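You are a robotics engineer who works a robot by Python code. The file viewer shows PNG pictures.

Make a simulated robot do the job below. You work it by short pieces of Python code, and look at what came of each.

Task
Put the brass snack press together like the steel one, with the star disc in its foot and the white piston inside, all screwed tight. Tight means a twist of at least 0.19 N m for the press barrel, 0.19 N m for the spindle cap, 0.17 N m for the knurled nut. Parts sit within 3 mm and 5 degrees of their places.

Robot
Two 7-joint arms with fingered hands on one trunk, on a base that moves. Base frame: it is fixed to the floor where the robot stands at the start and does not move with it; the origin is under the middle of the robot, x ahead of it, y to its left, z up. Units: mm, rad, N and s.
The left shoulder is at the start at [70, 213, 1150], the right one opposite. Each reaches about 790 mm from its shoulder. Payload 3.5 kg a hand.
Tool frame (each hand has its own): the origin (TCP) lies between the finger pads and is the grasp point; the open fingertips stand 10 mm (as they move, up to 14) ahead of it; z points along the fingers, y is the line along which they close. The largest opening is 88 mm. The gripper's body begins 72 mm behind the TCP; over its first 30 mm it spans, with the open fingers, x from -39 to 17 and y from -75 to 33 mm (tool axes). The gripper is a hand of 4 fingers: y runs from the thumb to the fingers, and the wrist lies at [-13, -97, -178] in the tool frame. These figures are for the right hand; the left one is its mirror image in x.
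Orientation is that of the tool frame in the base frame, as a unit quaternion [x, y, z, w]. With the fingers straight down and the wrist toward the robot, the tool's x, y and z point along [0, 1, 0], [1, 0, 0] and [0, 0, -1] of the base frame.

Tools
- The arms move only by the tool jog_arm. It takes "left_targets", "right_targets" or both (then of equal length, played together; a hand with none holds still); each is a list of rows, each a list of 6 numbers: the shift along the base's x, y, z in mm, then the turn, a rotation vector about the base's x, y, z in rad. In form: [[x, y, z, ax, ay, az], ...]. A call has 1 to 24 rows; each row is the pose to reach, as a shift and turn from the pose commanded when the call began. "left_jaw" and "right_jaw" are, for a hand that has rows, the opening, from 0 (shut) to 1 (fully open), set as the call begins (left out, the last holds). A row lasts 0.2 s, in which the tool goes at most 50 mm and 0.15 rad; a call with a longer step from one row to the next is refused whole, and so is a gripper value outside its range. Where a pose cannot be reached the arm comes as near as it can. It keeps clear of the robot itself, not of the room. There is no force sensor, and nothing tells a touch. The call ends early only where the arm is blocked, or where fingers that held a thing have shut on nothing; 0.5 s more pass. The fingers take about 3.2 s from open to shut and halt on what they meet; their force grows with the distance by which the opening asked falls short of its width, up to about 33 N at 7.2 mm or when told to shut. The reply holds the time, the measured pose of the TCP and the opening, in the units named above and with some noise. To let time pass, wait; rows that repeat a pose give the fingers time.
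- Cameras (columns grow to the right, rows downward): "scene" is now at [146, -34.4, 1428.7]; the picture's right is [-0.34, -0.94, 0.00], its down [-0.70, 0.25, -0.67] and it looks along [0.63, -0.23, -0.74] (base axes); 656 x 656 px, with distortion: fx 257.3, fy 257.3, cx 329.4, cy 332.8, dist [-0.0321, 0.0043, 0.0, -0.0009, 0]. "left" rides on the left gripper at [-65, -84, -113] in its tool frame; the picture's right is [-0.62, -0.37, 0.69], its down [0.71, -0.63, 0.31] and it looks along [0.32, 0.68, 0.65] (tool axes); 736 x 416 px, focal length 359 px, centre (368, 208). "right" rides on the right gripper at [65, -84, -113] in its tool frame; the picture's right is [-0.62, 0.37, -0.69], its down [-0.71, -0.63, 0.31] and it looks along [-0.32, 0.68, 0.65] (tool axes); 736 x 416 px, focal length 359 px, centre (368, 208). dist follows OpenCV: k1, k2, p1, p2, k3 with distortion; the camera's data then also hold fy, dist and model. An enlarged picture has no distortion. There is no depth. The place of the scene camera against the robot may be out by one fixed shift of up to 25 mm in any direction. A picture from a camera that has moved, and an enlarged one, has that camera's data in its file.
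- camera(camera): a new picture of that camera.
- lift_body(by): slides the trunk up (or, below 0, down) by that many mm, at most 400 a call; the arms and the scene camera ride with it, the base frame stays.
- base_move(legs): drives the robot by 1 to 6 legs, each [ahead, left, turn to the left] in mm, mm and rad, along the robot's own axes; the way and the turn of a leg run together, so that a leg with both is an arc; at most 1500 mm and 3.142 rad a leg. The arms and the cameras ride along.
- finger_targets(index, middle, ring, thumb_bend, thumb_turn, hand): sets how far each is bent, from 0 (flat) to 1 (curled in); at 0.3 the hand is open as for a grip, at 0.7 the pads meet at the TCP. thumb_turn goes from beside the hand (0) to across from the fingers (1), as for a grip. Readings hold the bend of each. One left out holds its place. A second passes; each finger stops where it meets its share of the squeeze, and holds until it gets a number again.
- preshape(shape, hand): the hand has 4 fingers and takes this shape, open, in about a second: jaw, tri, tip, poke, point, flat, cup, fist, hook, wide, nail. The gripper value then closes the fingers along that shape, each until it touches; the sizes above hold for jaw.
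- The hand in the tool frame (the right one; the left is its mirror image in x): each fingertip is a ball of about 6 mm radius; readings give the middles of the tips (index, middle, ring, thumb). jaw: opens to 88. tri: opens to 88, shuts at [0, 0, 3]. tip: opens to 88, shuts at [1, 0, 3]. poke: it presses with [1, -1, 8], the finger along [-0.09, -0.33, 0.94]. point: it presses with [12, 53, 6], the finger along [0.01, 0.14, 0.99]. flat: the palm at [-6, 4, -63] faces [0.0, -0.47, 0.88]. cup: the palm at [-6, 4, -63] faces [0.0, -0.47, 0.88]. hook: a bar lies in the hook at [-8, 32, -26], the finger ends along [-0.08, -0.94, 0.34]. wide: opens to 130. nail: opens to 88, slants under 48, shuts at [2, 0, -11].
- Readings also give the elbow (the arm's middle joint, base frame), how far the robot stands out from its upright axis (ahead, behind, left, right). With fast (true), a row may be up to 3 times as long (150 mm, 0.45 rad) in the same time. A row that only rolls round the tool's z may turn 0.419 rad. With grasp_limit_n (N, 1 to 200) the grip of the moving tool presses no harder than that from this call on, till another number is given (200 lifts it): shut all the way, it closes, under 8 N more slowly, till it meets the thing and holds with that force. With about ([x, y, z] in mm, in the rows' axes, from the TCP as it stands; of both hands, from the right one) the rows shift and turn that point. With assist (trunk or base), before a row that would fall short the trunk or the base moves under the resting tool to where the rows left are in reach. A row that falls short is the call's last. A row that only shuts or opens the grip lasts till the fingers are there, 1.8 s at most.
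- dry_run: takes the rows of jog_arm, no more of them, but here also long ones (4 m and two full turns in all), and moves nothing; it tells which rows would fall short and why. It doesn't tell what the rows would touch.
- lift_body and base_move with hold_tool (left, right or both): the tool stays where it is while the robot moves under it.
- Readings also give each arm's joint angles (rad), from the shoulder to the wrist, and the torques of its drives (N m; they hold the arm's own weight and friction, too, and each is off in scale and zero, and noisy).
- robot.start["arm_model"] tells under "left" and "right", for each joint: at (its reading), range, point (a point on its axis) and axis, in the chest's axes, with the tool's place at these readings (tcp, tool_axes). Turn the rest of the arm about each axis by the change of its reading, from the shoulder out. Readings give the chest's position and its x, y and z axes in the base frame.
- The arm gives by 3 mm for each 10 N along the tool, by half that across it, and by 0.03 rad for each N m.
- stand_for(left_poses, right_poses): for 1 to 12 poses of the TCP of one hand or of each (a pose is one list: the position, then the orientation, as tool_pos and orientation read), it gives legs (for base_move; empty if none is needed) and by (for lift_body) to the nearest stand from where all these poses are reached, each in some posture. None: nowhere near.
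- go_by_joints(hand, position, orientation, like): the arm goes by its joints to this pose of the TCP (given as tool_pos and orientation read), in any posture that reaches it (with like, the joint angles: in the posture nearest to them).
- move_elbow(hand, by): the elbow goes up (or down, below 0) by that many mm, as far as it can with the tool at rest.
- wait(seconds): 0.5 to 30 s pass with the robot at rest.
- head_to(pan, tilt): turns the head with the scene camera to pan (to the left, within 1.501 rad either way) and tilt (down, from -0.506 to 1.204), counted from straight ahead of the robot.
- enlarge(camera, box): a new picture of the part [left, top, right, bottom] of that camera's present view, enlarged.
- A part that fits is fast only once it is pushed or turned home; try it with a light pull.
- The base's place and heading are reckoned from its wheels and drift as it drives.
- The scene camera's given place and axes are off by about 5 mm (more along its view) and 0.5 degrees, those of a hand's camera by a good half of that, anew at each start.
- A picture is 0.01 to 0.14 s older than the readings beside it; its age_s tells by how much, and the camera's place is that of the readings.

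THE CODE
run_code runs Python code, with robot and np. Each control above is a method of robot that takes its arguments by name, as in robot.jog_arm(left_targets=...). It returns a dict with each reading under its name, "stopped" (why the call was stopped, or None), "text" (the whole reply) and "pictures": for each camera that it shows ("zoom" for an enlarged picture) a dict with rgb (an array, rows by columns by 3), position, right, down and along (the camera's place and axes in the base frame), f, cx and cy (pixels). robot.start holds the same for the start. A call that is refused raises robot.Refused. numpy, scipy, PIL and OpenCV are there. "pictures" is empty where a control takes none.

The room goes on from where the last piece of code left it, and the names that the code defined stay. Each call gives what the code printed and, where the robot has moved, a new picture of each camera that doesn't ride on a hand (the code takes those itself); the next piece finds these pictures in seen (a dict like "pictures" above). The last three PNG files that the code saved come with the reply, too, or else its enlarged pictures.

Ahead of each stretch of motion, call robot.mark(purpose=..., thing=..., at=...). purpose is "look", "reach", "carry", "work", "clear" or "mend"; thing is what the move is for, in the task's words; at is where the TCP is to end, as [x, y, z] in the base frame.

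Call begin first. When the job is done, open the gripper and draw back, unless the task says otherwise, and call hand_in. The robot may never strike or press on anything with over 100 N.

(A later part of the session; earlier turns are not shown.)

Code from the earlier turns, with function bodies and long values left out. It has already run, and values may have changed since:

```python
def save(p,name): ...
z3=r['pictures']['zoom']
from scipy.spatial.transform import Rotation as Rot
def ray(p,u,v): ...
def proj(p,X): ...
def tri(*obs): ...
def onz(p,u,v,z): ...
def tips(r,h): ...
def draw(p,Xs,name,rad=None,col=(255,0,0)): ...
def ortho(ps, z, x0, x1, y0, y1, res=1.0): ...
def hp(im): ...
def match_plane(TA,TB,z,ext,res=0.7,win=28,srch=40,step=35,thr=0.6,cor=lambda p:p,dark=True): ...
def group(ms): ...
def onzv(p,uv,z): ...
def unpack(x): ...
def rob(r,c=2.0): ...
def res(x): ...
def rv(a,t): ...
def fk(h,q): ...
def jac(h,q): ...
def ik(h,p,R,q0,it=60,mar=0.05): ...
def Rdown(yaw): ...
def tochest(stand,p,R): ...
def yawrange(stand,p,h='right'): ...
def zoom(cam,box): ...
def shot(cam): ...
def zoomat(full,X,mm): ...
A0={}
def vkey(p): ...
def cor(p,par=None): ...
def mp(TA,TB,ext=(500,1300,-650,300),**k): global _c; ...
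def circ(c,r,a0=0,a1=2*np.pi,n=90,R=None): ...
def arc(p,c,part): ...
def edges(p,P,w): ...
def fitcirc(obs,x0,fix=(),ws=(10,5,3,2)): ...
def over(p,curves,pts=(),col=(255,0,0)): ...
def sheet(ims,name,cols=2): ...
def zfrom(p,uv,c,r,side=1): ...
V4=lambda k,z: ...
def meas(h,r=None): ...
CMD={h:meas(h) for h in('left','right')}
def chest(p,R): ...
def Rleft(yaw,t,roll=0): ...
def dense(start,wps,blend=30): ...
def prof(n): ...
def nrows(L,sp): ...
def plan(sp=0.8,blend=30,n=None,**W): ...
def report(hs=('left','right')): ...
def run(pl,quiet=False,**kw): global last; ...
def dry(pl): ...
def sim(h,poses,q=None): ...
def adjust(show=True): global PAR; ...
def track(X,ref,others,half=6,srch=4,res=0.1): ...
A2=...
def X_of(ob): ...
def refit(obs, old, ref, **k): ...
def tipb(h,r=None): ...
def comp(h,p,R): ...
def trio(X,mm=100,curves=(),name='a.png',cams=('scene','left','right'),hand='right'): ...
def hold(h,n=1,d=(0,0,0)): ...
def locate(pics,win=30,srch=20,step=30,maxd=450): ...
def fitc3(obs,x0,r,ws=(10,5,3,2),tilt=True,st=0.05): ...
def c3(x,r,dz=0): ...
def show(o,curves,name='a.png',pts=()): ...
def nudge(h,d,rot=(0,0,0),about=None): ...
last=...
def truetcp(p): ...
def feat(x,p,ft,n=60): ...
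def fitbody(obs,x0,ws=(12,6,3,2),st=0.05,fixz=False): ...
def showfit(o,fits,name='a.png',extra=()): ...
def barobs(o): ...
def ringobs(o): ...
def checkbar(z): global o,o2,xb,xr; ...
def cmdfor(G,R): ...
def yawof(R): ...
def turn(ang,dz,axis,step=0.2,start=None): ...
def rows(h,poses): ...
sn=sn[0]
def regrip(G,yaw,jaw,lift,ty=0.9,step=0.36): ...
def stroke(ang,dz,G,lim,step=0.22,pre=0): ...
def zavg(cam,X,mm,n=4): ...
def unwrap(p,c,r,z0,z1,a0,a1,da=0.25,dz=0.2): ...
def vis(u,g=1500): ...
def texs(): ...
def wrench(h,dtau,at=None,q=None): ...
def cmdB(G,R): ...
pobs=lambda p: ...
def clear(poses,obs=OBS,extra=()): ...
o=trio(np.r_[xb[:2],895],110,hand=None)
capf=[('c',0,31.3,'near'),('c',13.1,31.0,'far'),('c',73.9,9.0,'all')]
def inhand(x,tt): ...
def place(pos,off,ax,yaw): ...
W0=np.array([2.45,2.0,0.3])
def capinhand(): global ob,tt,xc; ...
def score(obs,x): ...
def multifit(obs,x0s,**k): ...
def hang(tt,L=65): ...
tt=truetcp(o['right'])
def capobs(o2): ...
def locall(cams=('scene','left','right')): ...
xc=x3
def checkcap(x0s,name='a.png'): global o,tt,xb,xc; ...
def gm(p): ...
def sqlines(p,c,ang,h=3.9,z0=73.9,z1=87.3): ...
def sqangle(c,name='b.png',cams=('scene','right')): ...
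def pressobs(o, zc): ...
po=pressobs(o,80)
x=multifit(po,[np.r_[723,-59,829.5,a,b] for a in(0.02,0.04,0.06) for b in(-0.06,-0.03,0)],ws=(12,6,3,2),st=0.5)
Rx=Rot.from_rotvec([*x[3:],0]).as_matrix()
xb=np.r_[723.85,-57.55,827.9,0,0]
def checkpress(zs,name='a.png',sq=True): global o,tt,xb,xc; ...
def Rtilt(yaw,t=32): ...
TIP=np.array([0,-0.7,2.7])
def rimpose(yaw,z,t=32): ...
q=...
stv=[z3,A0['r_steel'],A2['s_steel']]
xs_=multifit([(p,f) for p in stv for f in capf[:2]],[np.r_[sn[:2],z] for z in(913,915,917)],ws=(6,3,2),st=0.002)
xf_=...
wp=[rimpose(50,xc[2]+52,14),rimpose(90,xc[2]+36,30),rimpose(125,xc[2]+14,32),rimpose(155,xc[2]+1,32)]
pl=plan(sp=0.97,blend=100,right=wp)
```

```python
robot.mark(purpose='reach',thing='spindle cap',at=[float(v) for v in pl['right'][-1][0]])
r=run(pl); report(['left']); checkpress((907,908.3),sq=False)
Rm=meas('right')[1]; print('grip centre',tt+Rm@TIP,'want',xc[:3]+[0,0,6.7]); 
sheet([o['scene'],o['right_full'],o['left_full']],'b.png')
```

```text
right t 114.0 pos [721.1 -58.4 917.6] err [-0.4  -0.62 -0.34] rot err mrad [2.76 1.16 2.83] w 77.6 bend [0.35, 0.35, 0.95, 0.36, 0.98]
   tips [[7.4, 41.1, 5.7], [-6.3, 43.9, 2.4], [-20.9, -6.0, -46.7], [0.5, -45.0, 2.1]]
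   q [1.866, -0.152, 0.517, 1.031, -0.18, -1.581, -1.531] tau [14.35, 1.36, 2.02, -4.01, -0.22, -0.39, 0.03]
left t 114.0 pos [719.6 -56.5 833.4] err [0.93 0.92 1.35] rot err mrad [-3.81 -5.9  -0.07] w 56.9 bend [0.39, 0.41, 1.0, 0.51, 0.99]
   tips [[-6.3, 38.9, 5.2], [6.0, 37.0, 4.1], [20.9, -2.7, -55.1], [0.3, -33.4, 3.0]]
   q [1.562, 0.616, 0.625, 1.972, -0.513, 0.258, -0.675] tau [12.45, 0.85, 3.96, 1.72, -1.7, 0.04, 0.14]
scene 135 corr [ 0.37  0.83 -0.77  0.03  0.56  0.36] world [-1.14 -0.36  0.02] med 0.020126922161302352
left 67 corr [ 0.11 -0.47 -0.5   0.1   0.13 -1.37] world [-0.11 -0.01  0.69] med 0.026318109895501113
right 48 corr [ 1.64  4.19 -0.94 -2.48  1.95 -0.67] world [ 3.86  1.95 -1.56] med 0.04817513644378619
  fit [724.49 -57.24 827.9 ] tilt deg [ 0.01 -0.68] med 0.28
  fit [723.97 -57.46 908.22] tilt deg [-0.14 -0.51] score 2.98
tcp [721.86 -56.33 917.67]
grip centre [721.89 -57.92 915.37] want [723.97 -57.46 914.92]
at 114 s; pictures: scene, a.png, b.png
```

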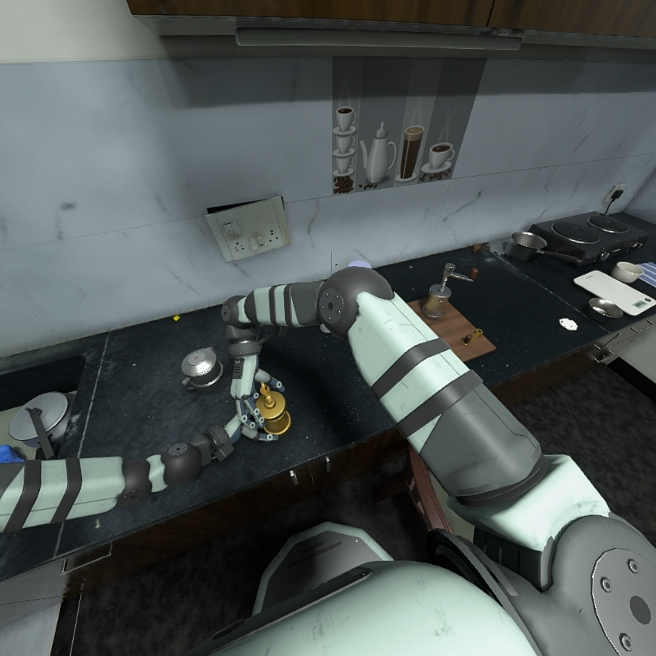

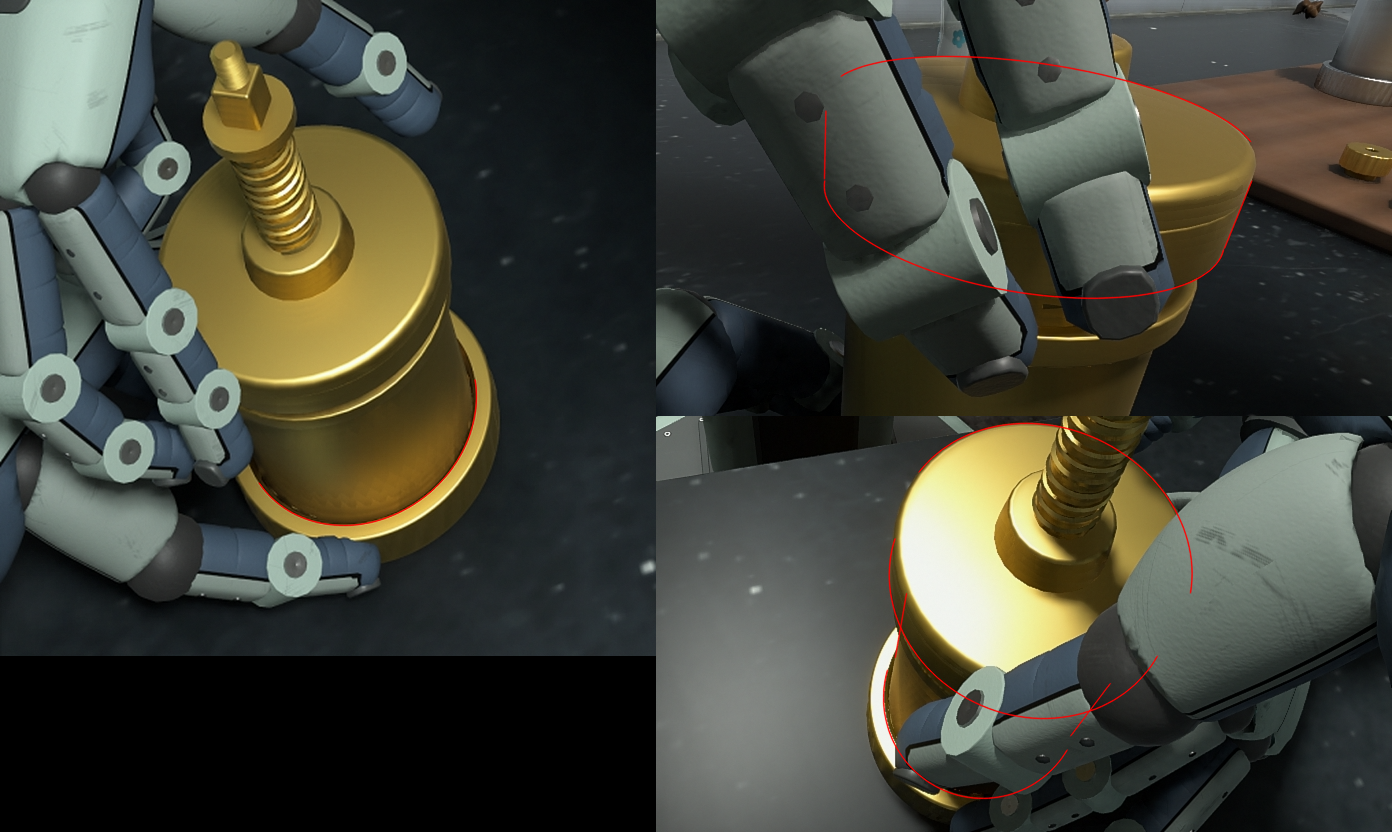

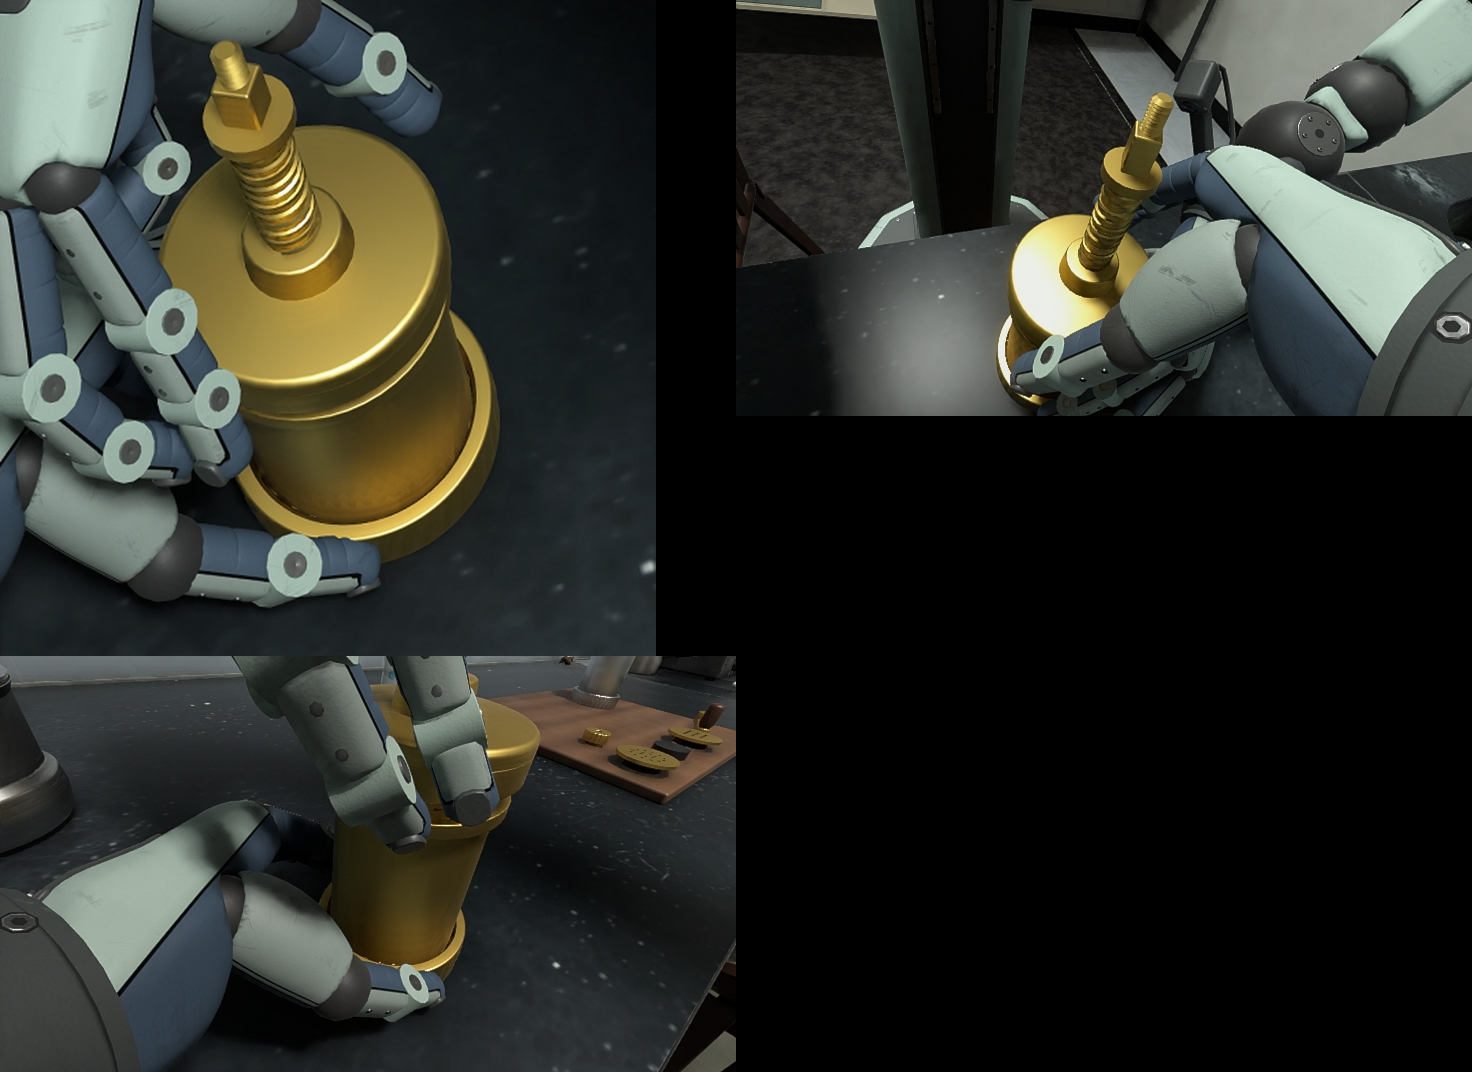

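```python
OFF=[np.array([0.4,1.5,0.]),np.array([3.0,1.4,0.])]; AXC=np.array([724.2,-57.4])
def rimpose(yaw,z,t=32):
    R=Rtilt(yaw,t); s=0.5-0.5*np.cos(np.radians(np.clip(155-yaw,0,180))); return np.r_[AXC,z+6.7]-(OFF[0]*(1-s)+OFF[1]*s)-R@TIP,R
robot.mark(purpose='work',thing='spindle cap',at=[float(v) for v in rimpose(-25,907)[0]])
r=run({'right':[rimpose(155,xc[2]+0.4)]*2},right_jaw=0,grasp_limit_n=15)
o=trio(np.r_[xb[:2],915],100,hand=None); print(sqangle(xc))
```

```text
right t 114.8 pos [723.6 -58.2 917.9] err [-0.17 -0.89  0.29] rot err mrad [2.59 0.4  0.17] w 65.1 bend [0.36, 0.43, 0.95, 0.44, 0.99]
   tips [[6.8, 40.7, 4.4], [-7.8, 36.1, 2.3], [-20.9, -6.0, -46.7], [-0.3, -37.1, 1.8]]
   q [1.857, -0.154, 0.517, 1.014, -0.178, -1.592, -1.531] tau [15.02, 1.2, 2.2, -3.55, -0.35, -0.36, 0.02]
scene square angle (np.float64(4.040379088052526), np.float64(82.5), -4, -10)
right square angle (np.float64(2.3795160159061646), np.float64(33.0), -2, -6)
[np.float64(82.5), np.float64(33.0)]
at 115 s; pictures: scene, a.png, b.png
```

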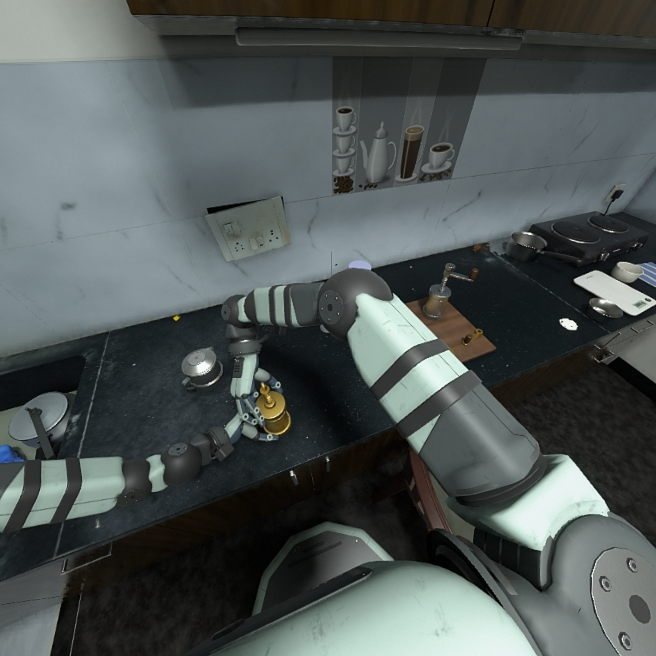

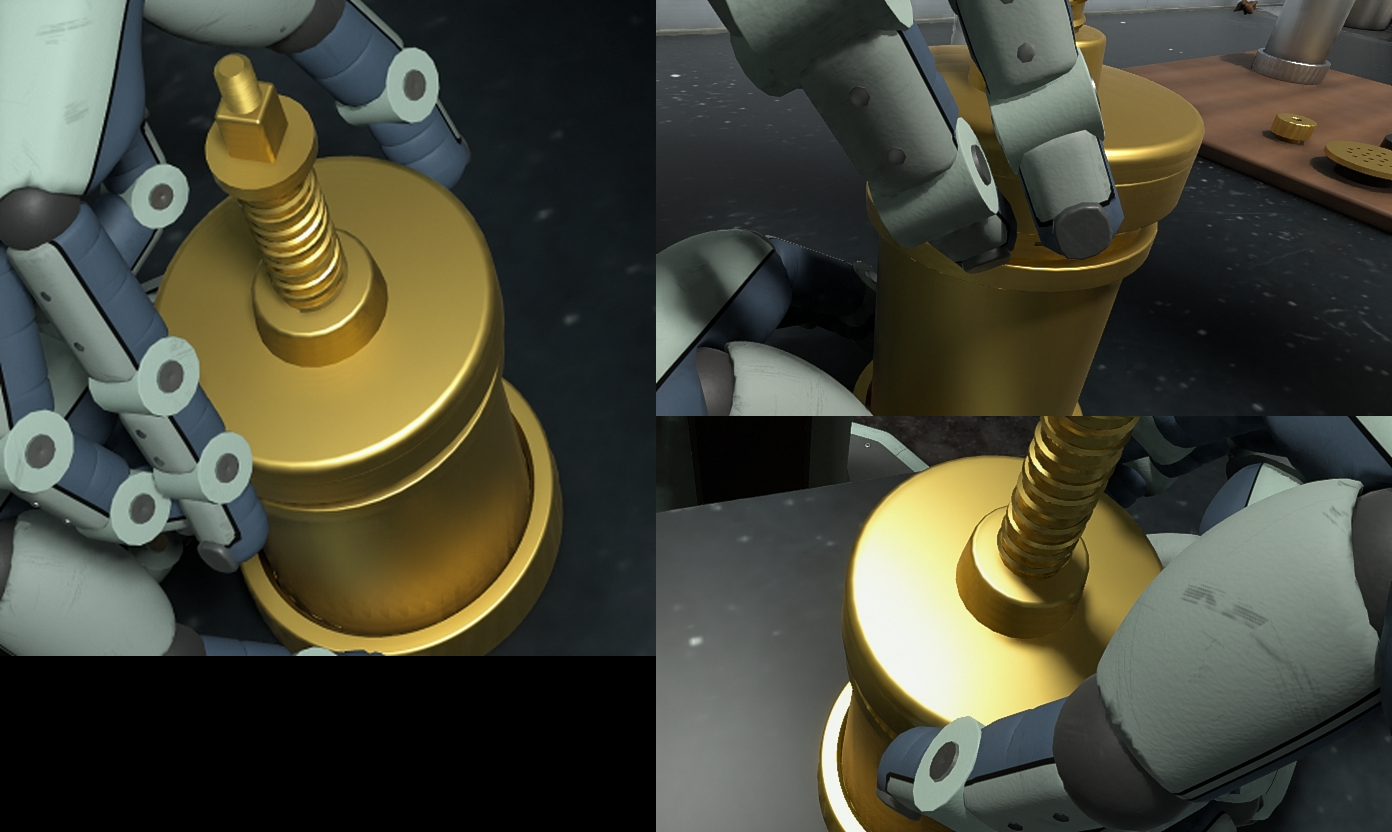

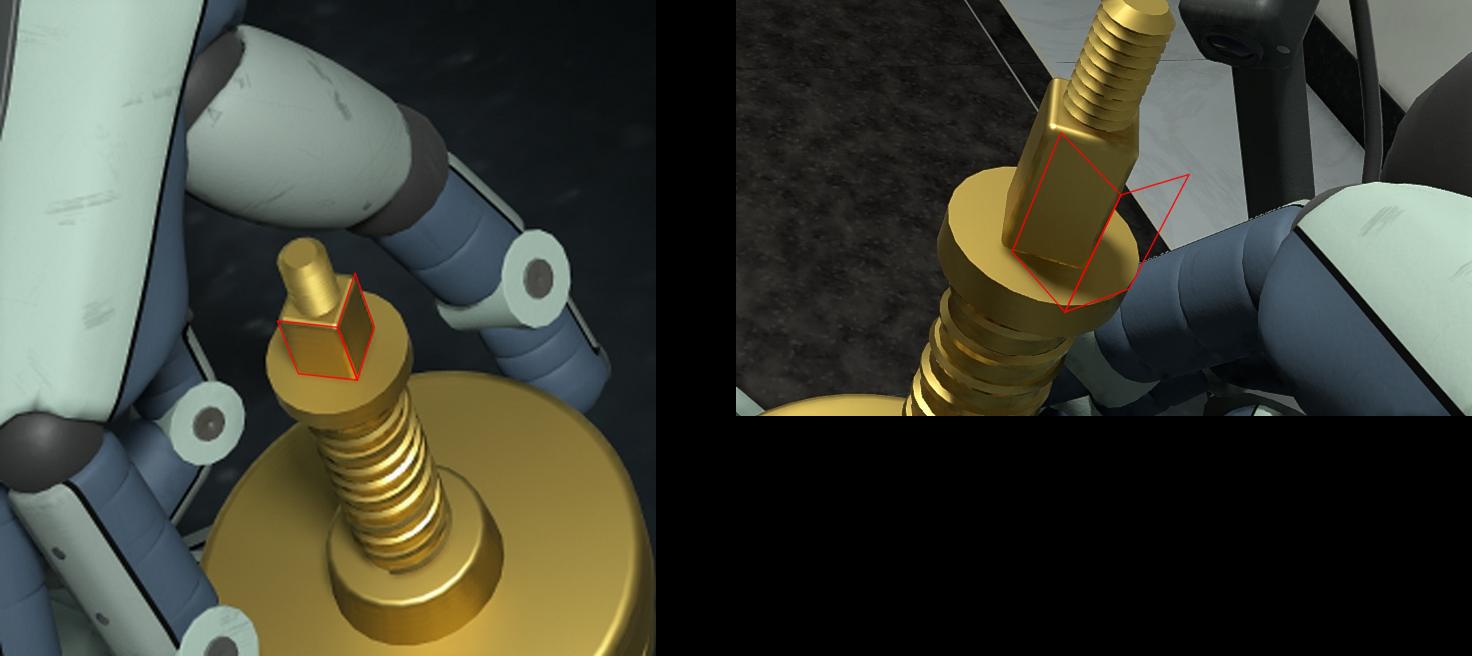

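```python
def rimpath(y0,y1,z0,z1,step=0.149):
    n=nrows(np.radians(abs(y1-y0)),step); return [rimpose(y0+(y1-y0)*s,z0+(z1-z0)*s) for s in prof(n)]
zc=xc[2]
pl={'right':rimpath(155,-25,zc+0.2,zc-2.0)}; d=dry(pl)
if 'every row is in reach' in d['text']:
    r=run(pl); report(['left']); checkpress((zc-1,zc),sq=False); Rm=meas('right')[1]; print('grip centre',tt+Rm@TIP,'want',xc[:3]+[0,0,6.7],'true-cmd',tt-CMD['right'][0]); sqangle(xc)
```

```text
every row is in reach
right fingertips at the last pose, as now bent (base frame): [[760.0, -70.0, 915.0], [751.0, -80.0, 909.0], [697.0, -97.0, 944.0], [687.0, -44.0, 913.0]]
right t 120.1 pos [720.  -60.5 915.7] err [-1.23 -0.11  0.49] rot err mrad [-2.02 -5.9   2.8 ] w 60.4 bend [0.38, 0.43, 1.0, 0.48, 0.99]
   tips [[6.7, 38.0, 5.6], [-7.8, 36.1, 2.3], [-20.3, -2.7, -55.4], [1.5, -32.9, 2.5]]
   q [2.21, -0.316, 0.946, 2.257, 1.297, 0.396, 1.909] tau [8.72, 4.84, 0.71, -1.09, 1.06, 0.02, 0.02]
left t 120.1 pos [719.6 -56.3 833.6] err [0.93 1.12 1.55] rot err mrad [-3.73 -7.21 -2.58] w 56.9 bend [0.39, 0.41, 1.0, 0.51, 0.99]
   tips [[-6.3, 38.9, 5.2], [7.0, 36.7, 3.3], [20.9, -2.7, -55.1], [-1.5, -33.3, 3.1]]
   q [1.562, 0.613, 0.627, 1.969, -0.51, 0.257, -0.67] tau [11.85, 0.45, 4.37, 2.03, -1.33, -0.2, 0.14]
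scene 64 corr [ 0.26  0.8  -0.66  0.08  0.51  0.31] world [-1.04 -0.25 -0.04] med 0.01690068145555686
left 77 corr [ 0.08 -0.38 -0.42  0.45  0.09 -1.17] world [-0.09  0.    0.57] med 0.026435742674463684
right 1601 corr [-3.55  0.53  0.39 -1.16  1.22  1.91] world [ 0.    3.25 -1.56] med 0.02911297105978952
  fit [724.54 -57.18 827.9 ] tilt deg [-0.07 -0.04] med 0.19
  fit [724.56 -57.22 907.55] tilt deg [-0.31 -0.04] score 2.98
tcp [721.75 -59.2  915.76]
grip centre [721.73 -57.61 913.47] want [724.56 -57.22 914.25] true-cmd [0.52 1.19 0.55]
scene square angle (np.float64(1.423517547861505), np.float64(24.0), 10, -6)
right square angle (np.float64(3.4052135362965976), np.float64(72.0), 10, -8)
at 120 s; pictures: scene, a.png, b.png
```

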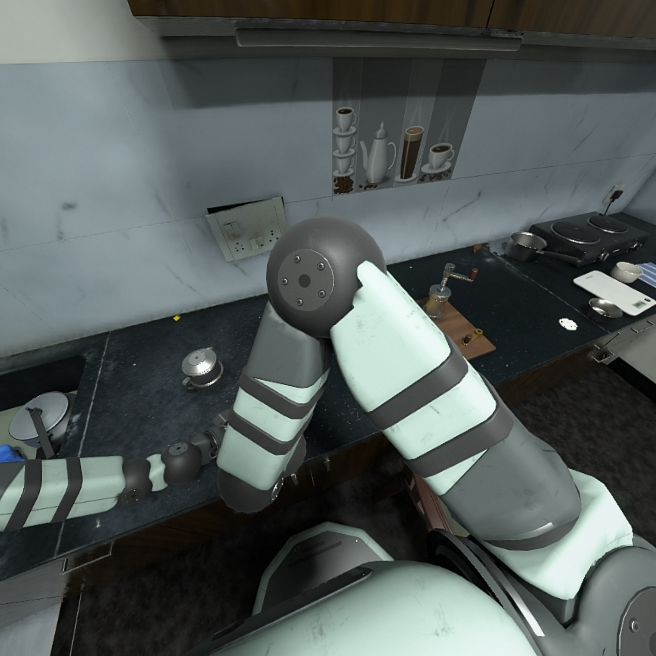

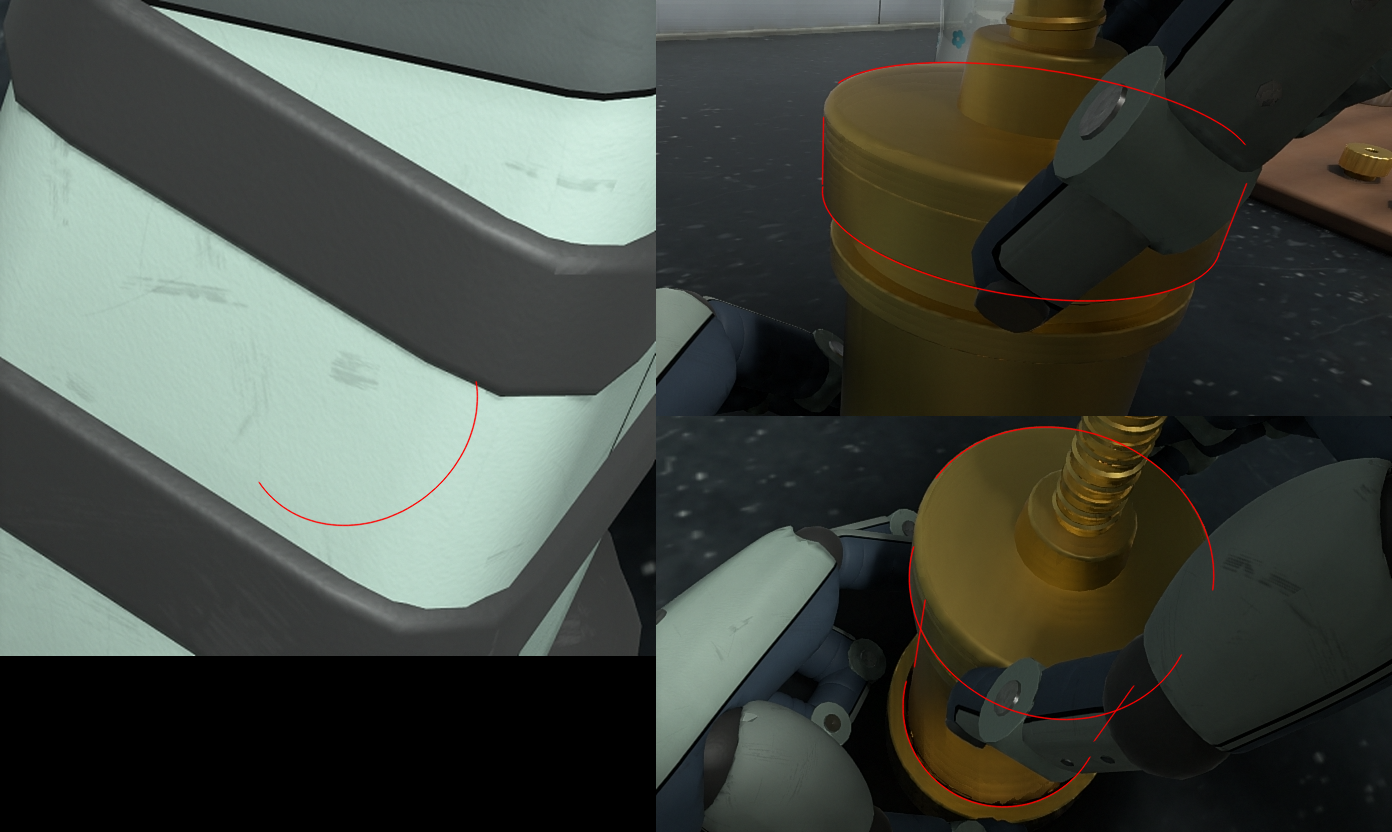

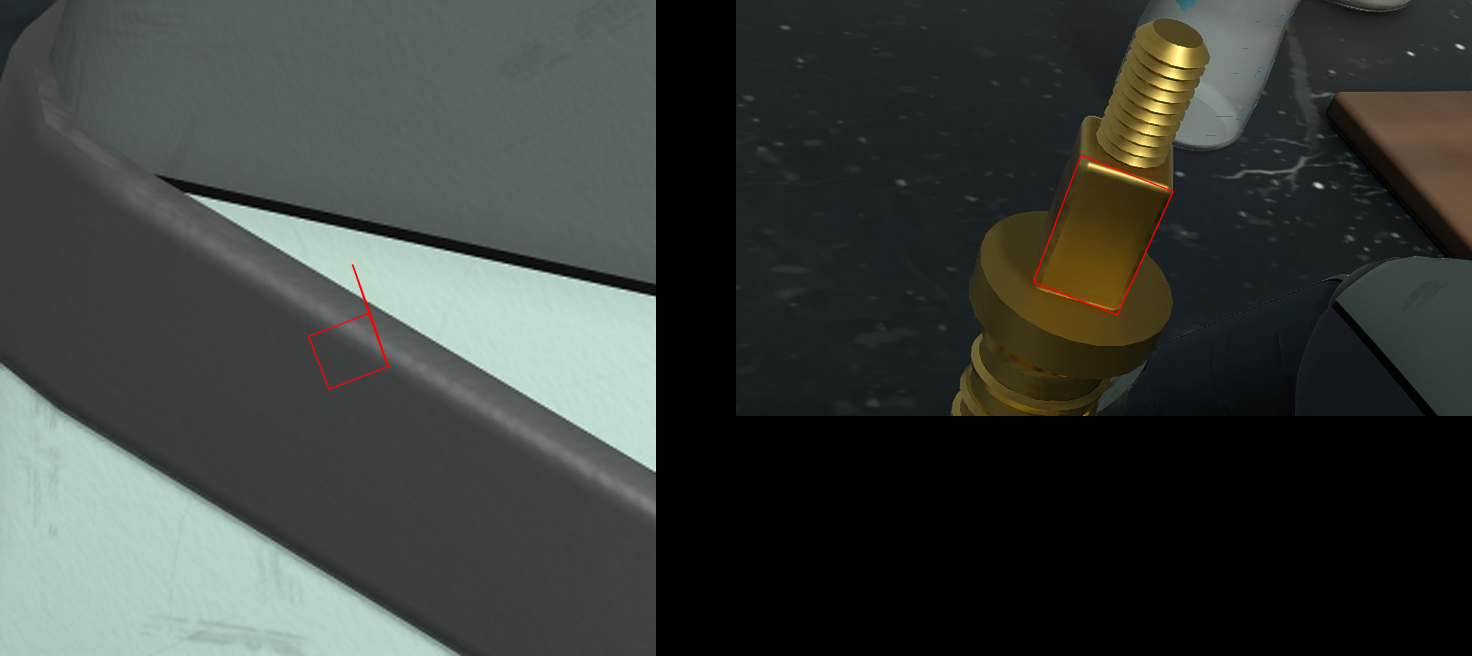

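```python
OFF[1]=np.array([0.9,1.3,0]); AXC=np.array([724.5,-57.25])
def prof2(n,ra): k=np.arange(n)+0.5; v=np.minimum(1,np.minimum(k/ra,(n-k)/ra)); return np.cumsum(v)/v.sum()
def rimpath(y0,y1,z0,z1,step=0.149,ra=1.8):
    n=1
    while np.diff(np.r_[0,prof2(n,ra)]).max()*np.radians(abs(y1-y0))>step: n+=1
    return [rimpose(y0+(y1-y0)*s,z0+(z1-z0)*s) for s in prof2(n,ra)]
def capz(name='c.png'):
    # height of the cap from the left camera, with the axis held on the barrel's
    global xc
    p=zoomat(shot('left'),np.r_[xb[:2],910],65); ps=zoomat(shot('scene'),np.r_[xb[:2],930],110)
    ob_=[(p,('c',13.1,31,'far')),(p,('c',0,31.3,'near')),(p,('s',1,11,31.3,-1)),(p,('s',1,11,31.3,1))]+[(ps,f) for f in capf]
    xc=multifit(ob_,[np.r_[xb[:2],xc[2]+d] for d in(-1.5,-0.7,0)],ws=(8,4,2),st=0.01)
    sheet([over(q,[feat(xc,cor(q),f) for pp,f in ob_ if pp is q]) for q in(ps,p)],name); return xc[2]
def swing(y0,z):
    run({'right':[rimpose(y0,z+0.3)]+rimpath(y0,155,z+0.3,z+0.3)},right_jaw=0.84)
    locall(['scene','left']); z=capz(); sqangle(xc,cams=('scene',)); return z
def rimstroke(y0,y1,z,lim=15,dz=2.0):
    run({'right':[rimpose(y0,z+0.3)]+rimpath(y0,y1,z+0.2,z-dz)},right_jaw=0,grasp_limit_n=lim)
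    checkpress((z-1,z),sq=False); print('grip centre',tt+meas('right')[1]@TIP,'want',xc[:3]+[0,0,6.7])
zc=swing(-25,907.3); print('Z',zc)
for i in range(2):
    rimstroke(155,-25,zc)
    if np.hypot(*xb[3:])>0.025 or last['stopped']: break
    z1_=swing(-25,zc-1); print('Z',z1_,'SANK',zc-z1_); s_=zc-z1_; zc=z1_
    if s_<0.55: break
```

```text
STOPPED stopped in row 24 (right hand): the arm was blocked (arm near the robot's body); the commanded pose is now the measured one 
 time: 125.3
left_tool_pos: [719.7, -56.7, 833.6]
left_orientation: [0.606, 0.647, -0.303, 0.35]
left_grip_width: 56.9
left_shape: tri
left_bend: [0.39, 0.42, 1.0, 0.51, 1.0]
left_fingertips: [[-6.3, 38.9, 5.2], [7.0, 36.7, 3.3], [20.9, -2.7, -55.1], [-0.2, -33.5, 3.0]]
left_joint angles: [1.564, 0.616, 0.625, 1.974, -0.511, 0.258, -0.674]
left_joint torques: [11.73, 0.31, 4.08, 1.69, -1.45, -0.1, 
right t 125.3 pos [723.1 -58.6 917.5] err [-0.97 -1.44  0.91] rot err mrad [   3.83   -0.19 -122.96] w 74.6 bend [0.36, 0.36, 0.95, 0.36, 0.98]
   tips [[6.9, 43.5, 4.3], [-7.1, 43.2, 2.7], [-20.9, -5.6, -47.3], [-0.6, -44.4, 2.9]]
   q [1.864, -0.091, 0.545, 1.063, -0.199, -1.518, -1.431] tau [14.71, 0.86, 2.43, -3.86, -0.28, -0.25, 0.04]
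scene 134 corr [ 0.58  0.89 -0.64  0.16  0.41  0.53] world [-1.1  -0.57 -0.12] med 0.022754930076610887
left 65 corr [ 0.09 -0.55 -0.5  -0.15  0.   -1.29] world [-0.05 -0.    0.74] med 0.02352151235203407
  fit [723.68 -56.96 907.4 ] tilt deg [0.15 0.29] score 3.29
scene square angle (np.float64(3.9733734329990447), np.float64(82.5), 2, -4)
Z 907.3972172779664
right t 131.8 pos [721.6 -60.6 915.8] err [-2.03 -0.46  1.41] rot err mrad [  -6.04   -3.5  -124.2 ] w 54.9 bend [0.45, 0.45, 1.0, 0.46, 0.99]
   tips [[6.6, 34.2, 3.9], [-7.0, 32.9, 3.7], [-21.4, -4.3, -55.3], [0.8, -35.7, 2.0]]
   q [2.168, -0.335, 0.993, 2.187, 1.391, 0.283, 1.977] tau [9.0, 4.12, 1.14, -2.06, 1.4, 0.33, 0.15]
scene 58 corr [ 0.23  0.9  -0.72  0.06  0.59  0.33] world [-1.15 -0.22 -0.06] med 0.02028814264465245
left 75 corr [ 0.14 -0.38 -0.43  0.32  0.13 -1.15] world [-0.12 -0.05  0.58] med 0.025786565798387985
right 1700 corr [-2.31 -0.23 -0.02 -0.79  1.03  2.03] world [ 0.54  2.21 -0.46] med 0.023393396702836772
  fit [724.39 -57.01 827.9 ] tilt deg [-0.18 -0.17] med 0.21
  fit [723.92 -56.73 906.48] tilt deg [-0.49 -0.21] score 3.2
tcp [723.65 -59.2  915.1 ]
grip centre [723.83 -57.63 912.8 ] want [723.92 -56.73 913.18]
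right t 137.0 pos [723.8 -58.8 915.5] err [-0.27 -1.64 -0.19] rot err mrad [   6.9     1.11 -126.54] w 74.6 bend [0.36, 0.36, 0.95, 0.37, 0.98]
   tips [[7.3, 42.7, 3.8], [-7.7, 43.6, 3.2], [-21.2, -6.6, -45.7], [-0.3, -44.0, 2.2]]
   q [1.861, -0.089, 0.538, 1.065, -0.223, -1.513, -1.414] tau [15.39, 1.33, 1.88, -3.38, -0.41, -0.21, -0.04]
scene 133 corr [ 0.43  0.86 -0.63  0.08  0.38  0.46] world [-1.06 -0.42 -0.11] med 0.017082896756672475
left 65 corr [ 0.06 -0.49 -0.44  0.    0.21 -1.35] world [-0.03  0.01  0.66] med 0.02397516704528446
  fit [723.93 -56.91 906.39] tilt deg [0.02 0.12] score 3.34
scene square angle (np.float64(4.022167808852262), np.float64(82.5), 0, -2)
Z 906.3923150542067 SANK 1.0049022237597
right t 143.3 pos [722.3 -59.5 914.6] err [-1.33  0.64  1.22] rot err mrad [  -4.24   -1.7  -126.33] w 54.8 bend [0.44, 0.44, 1.0, 0.48, 0.99]
   tips [[8.1, 34.3, 4.0], [-7.2, 33.7, 3.5], [-21.6, -3.7, -54.4], [-0.2, -35.4, 2.5]]
   q [2.171, -0.342, 0.986, 2.185, 1.381, 0.284, 1.981] tau [8.6, 4.22, 0.43, -1.04, 1.48, -0.33, 0.04]
scene 57 corr [ 0.29  0.86 -0.76  0.09  0.61  0.35] world [-1.16 -0.27 -0.01] med 0.01628647818086849
left 76 corr [-1.16 -1.37  0.31 -1.    0.86 -0.28] world [1.41 0.87 0.76] med 0.020046674599640296
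right 1707 corr [-1.93 -1.13  0.45  1.04  2.47  1.47] world [ 1.46  1.75 -0.12] med 0.024758033822737783
  fit [724.74 -57.07 827.9 ] tilt deg [-0.2  -0.36] med 0.24
  fit [724.11 -56.92 905.46] tilt deg [-0.35 -0.34] score 3.16
tcp [723.69 -58.07 914.24]
grip centre [723.87 -56.49 911.94] want [724.11 -56.92 912.16]
right t 148.6 pos [724.9 -58.6 914.2] err [ 0.83 -1.44 -0.48] rot err mrad [   3.21    3.32 -126.59] w 74.3 bend [0.36, 0.37, 0.95, 0.37, 0.98]
   tips [[8.1, 43.2, 3.6], [-7.0, 42.7, 2.9], [-20.7, -6.1, -46.7], [-0.7, -44.3, 2.0]]
   q [1.857, -0.089, 0.536, 1.063, -0.241, -1.515, -1.4] tau [15.41, 1.71, 2.0, -3.37, -0.4, -0.28, 0.01]
scene 135 corr [ 0.41  0.88 -0.61  0.05  0.43  0.44] world [-1.07 -0.4  -0.13] med 0.019342835629800145
left 67 corr [-1.11 -1.37  0.26 -0.95  0.83 -0.28] world [1.36 0.83 0.79] med 0.021627901575726326
  fit [724.24 -57.21 905.36] tilt deg [-0.09  0.04] score 3.3
scene square angle (np.float64(4.02237873821038), np.float64(84.0), -2, -2)
Z 905.3641928393009 SANK 1.0281222149058067
at 149 s; pictures: scene, a.png, c.png, b.png
```

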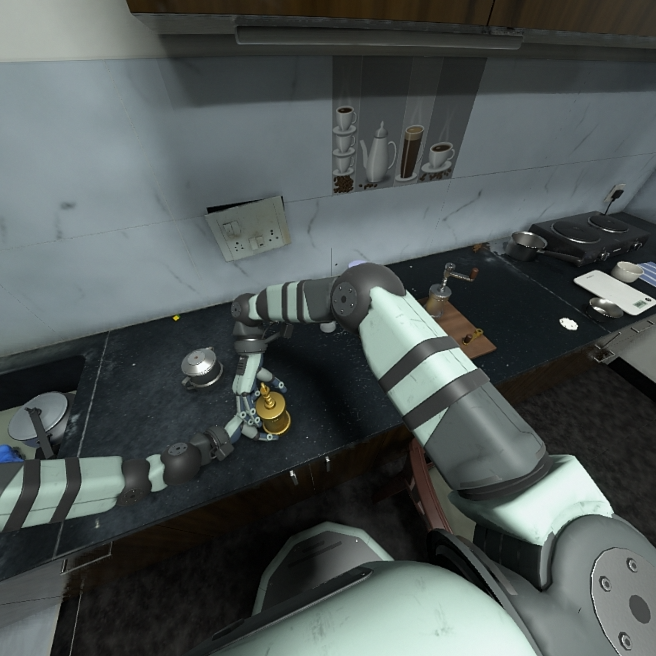

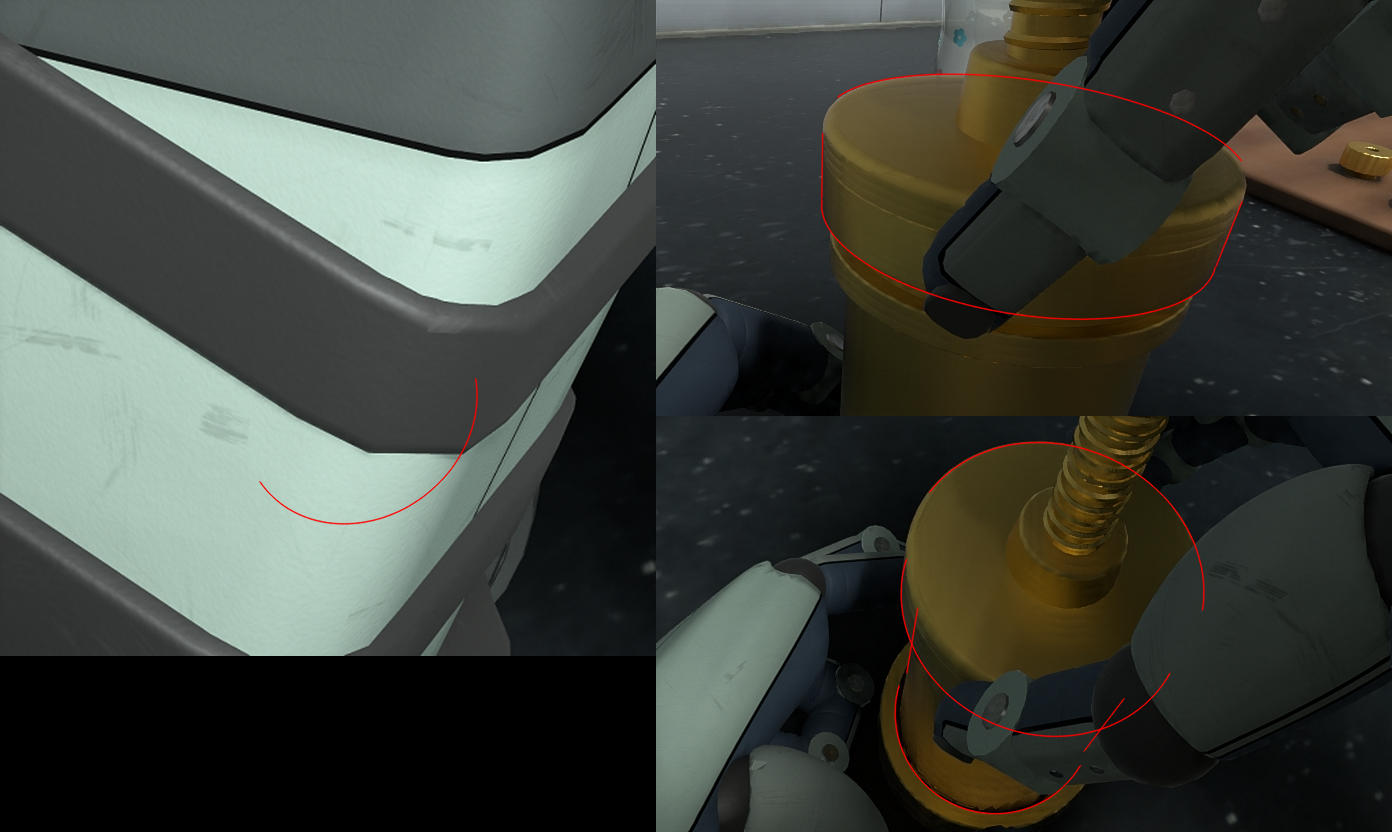

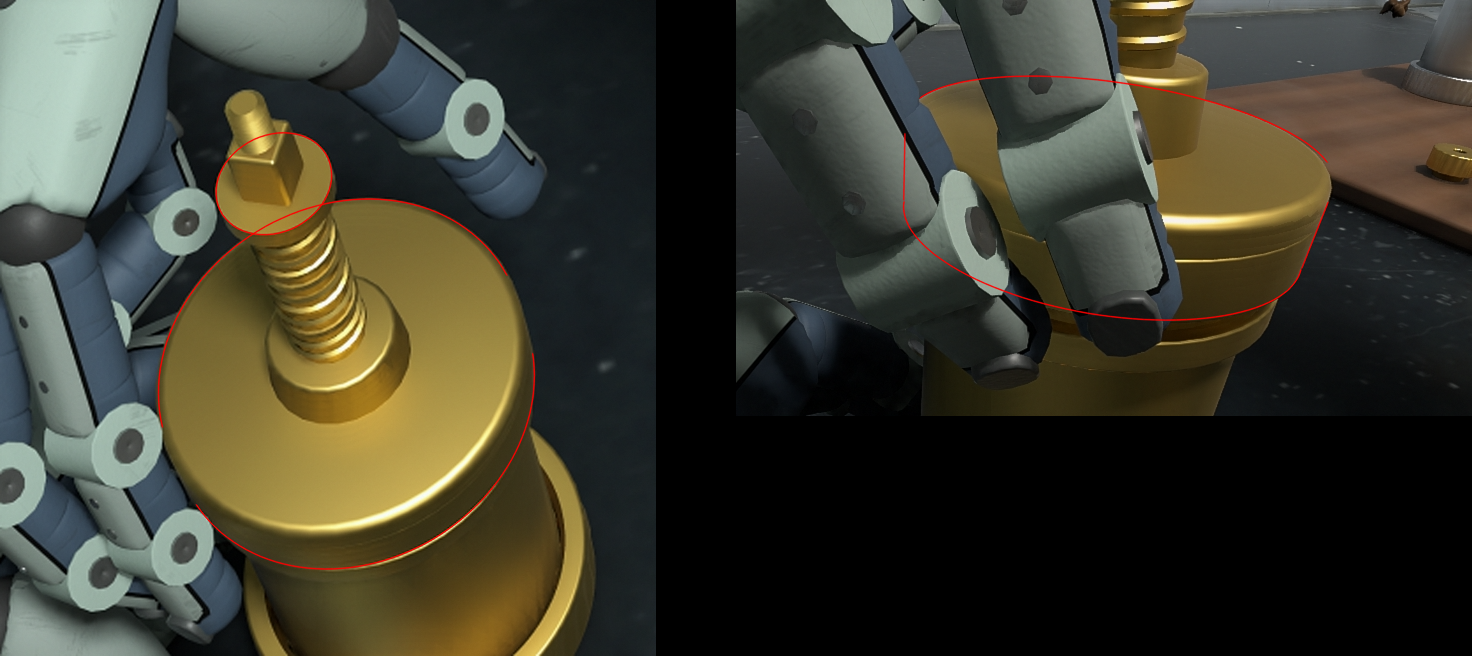

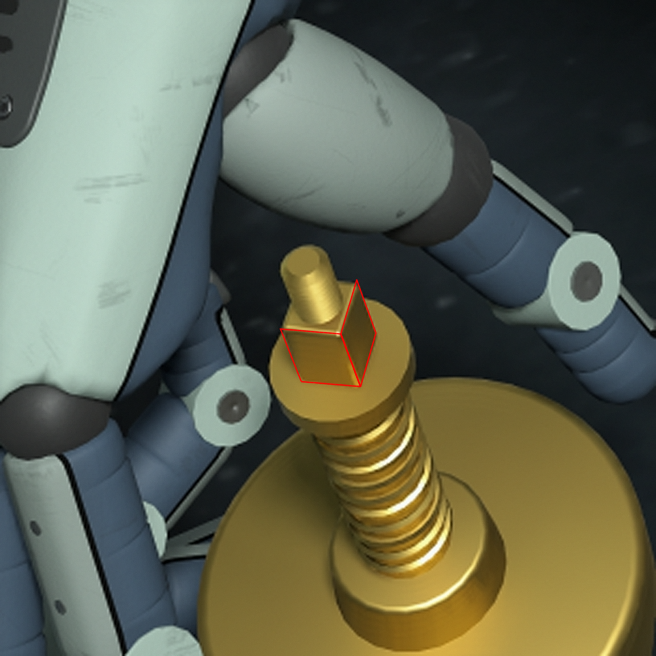

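```python
CMD['right']=(CMD['right'][0],rv([0,0,1],-0.1255)@CMD['right'][1])
def run(pl,quiet=False,**kw):
    global last
    r=robot.jog_arm(**{h+'_targets':rows(h,ps) for h,ps in pl.items()},**kw); last=r
    for h,ps in pl.items(): CMD[h]=meas(h) if r['stopped'] else (ps[-1][0].copy(),ps[-1][1].copy())
    if r['stopped']: print('STOPPED',r['stopped'])
    if not quiet: report(pl.keys())
    return r
def swing(y0,z,y1=147):
    run({'right':[rimpose(y0,z+0.3)]+rimpath(y0,y1,z+0.3,z+0.3)},right_jaw=0.84)
    locall(['scene','left']); z=capz(); sqangle(xc,cams=('scene',)); return z
rimstroke(147.8,-32,zc,dz=1.5)
if np.hypot(*xb[3:])<0.025 and not last['stopped']:
    z1_=swing(-32,zc-1); print('Z',z1_,'SANK',zc-z1_); zc=z1_
```

```text
right t 154.8 pos [722.8 -60.8 913.2] err [-0.64 -0.67  0.35] rot err mrad [-9.06 -0.29  1.87] w 54.7 bend [0.44, 0.45, 1.0, 0.48, 0.99]
   tips [[7.4, 33.9, 4.0], [-8.3, 33.4, 2.5], [-21.3, -4.5, -53.7], [0.6, -35.1, 1.8]]
   q [2.149, -0.326, 1.0, 2.182, 1.408, 0.291, 1.969] tau [8.42, 3.88, 0.83, -1.13, 1.36, -0.33, 0.09]
scene 62 corr [ 0.27  0.85 -0.68  0.04  0.57  0.37] world [-1.09 -0.26 -0.07] med 0.021538170887321573
left 75 corr [-1.14 -1.39  0.29 -1.08  0.83 -0.28] world [1.4  0.85 0.78] med 0.018822683535668978
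right 1716 corr [-3.34 -0.02 -0.01 -0.48  0.17  2.21] world [ 0.54  3.18 -0.88] med 0.02390792669259617
  fit [724.59 -57.25 827.9 ] tilt deg [-0.22 -0.41] med 0.24
  fit [723.97 -57.04 904.43] tilt deg [-0.07 -0.33] score 3.18
tcp [724.01 -58.28 913.22]
grip centre [724.17 -56.72 910.92] want [723.97 -57.04 911.13]
right t 160.8 pos [723.6 -56.5 913.5] err [-0.69  0.67 -0.15] rot err mrad [ 1.25 -1.54  5.19] w 74.4 bend [0.36, 0.36, 0.95, 0.37, 0.98]
   tips [[7.8, 42.9, 3.9], [-7.6, 43.8, 3.0], [-20.6, -6.2, -48.0], [0.0, -44.4, 1.4]]
   q [1.857, -0.089, 0.541, 1.061, -0.216, -1.51, -1.41] tau [14.82, 1.1, 2.42, -3.95, -0.35, -0.35, -0.01]
scene 136 corr [ 0.36  0.79 -0.64 -0.05  0.39  0.4 ] world [-1.03 -0.34 -0.05] med 0.017790274176239008
left 67 corr [-1.16 -1.39  0.35 -0.95  0.75 -0.3 ] world [1.45 0.85 0.75] med 0.021262547193044126
  fit [724.09 -57.27 904.39] tilt deg [-0.11  0.12] score 3.23
scene square angle (np.float64(3.9814067296864835), np.float64(85.5), -2, -2)
Z 904.3927212252034 SANK 0.9714716140974815
at 161 s; pictures: scene, a.png, c.png, b.png
```

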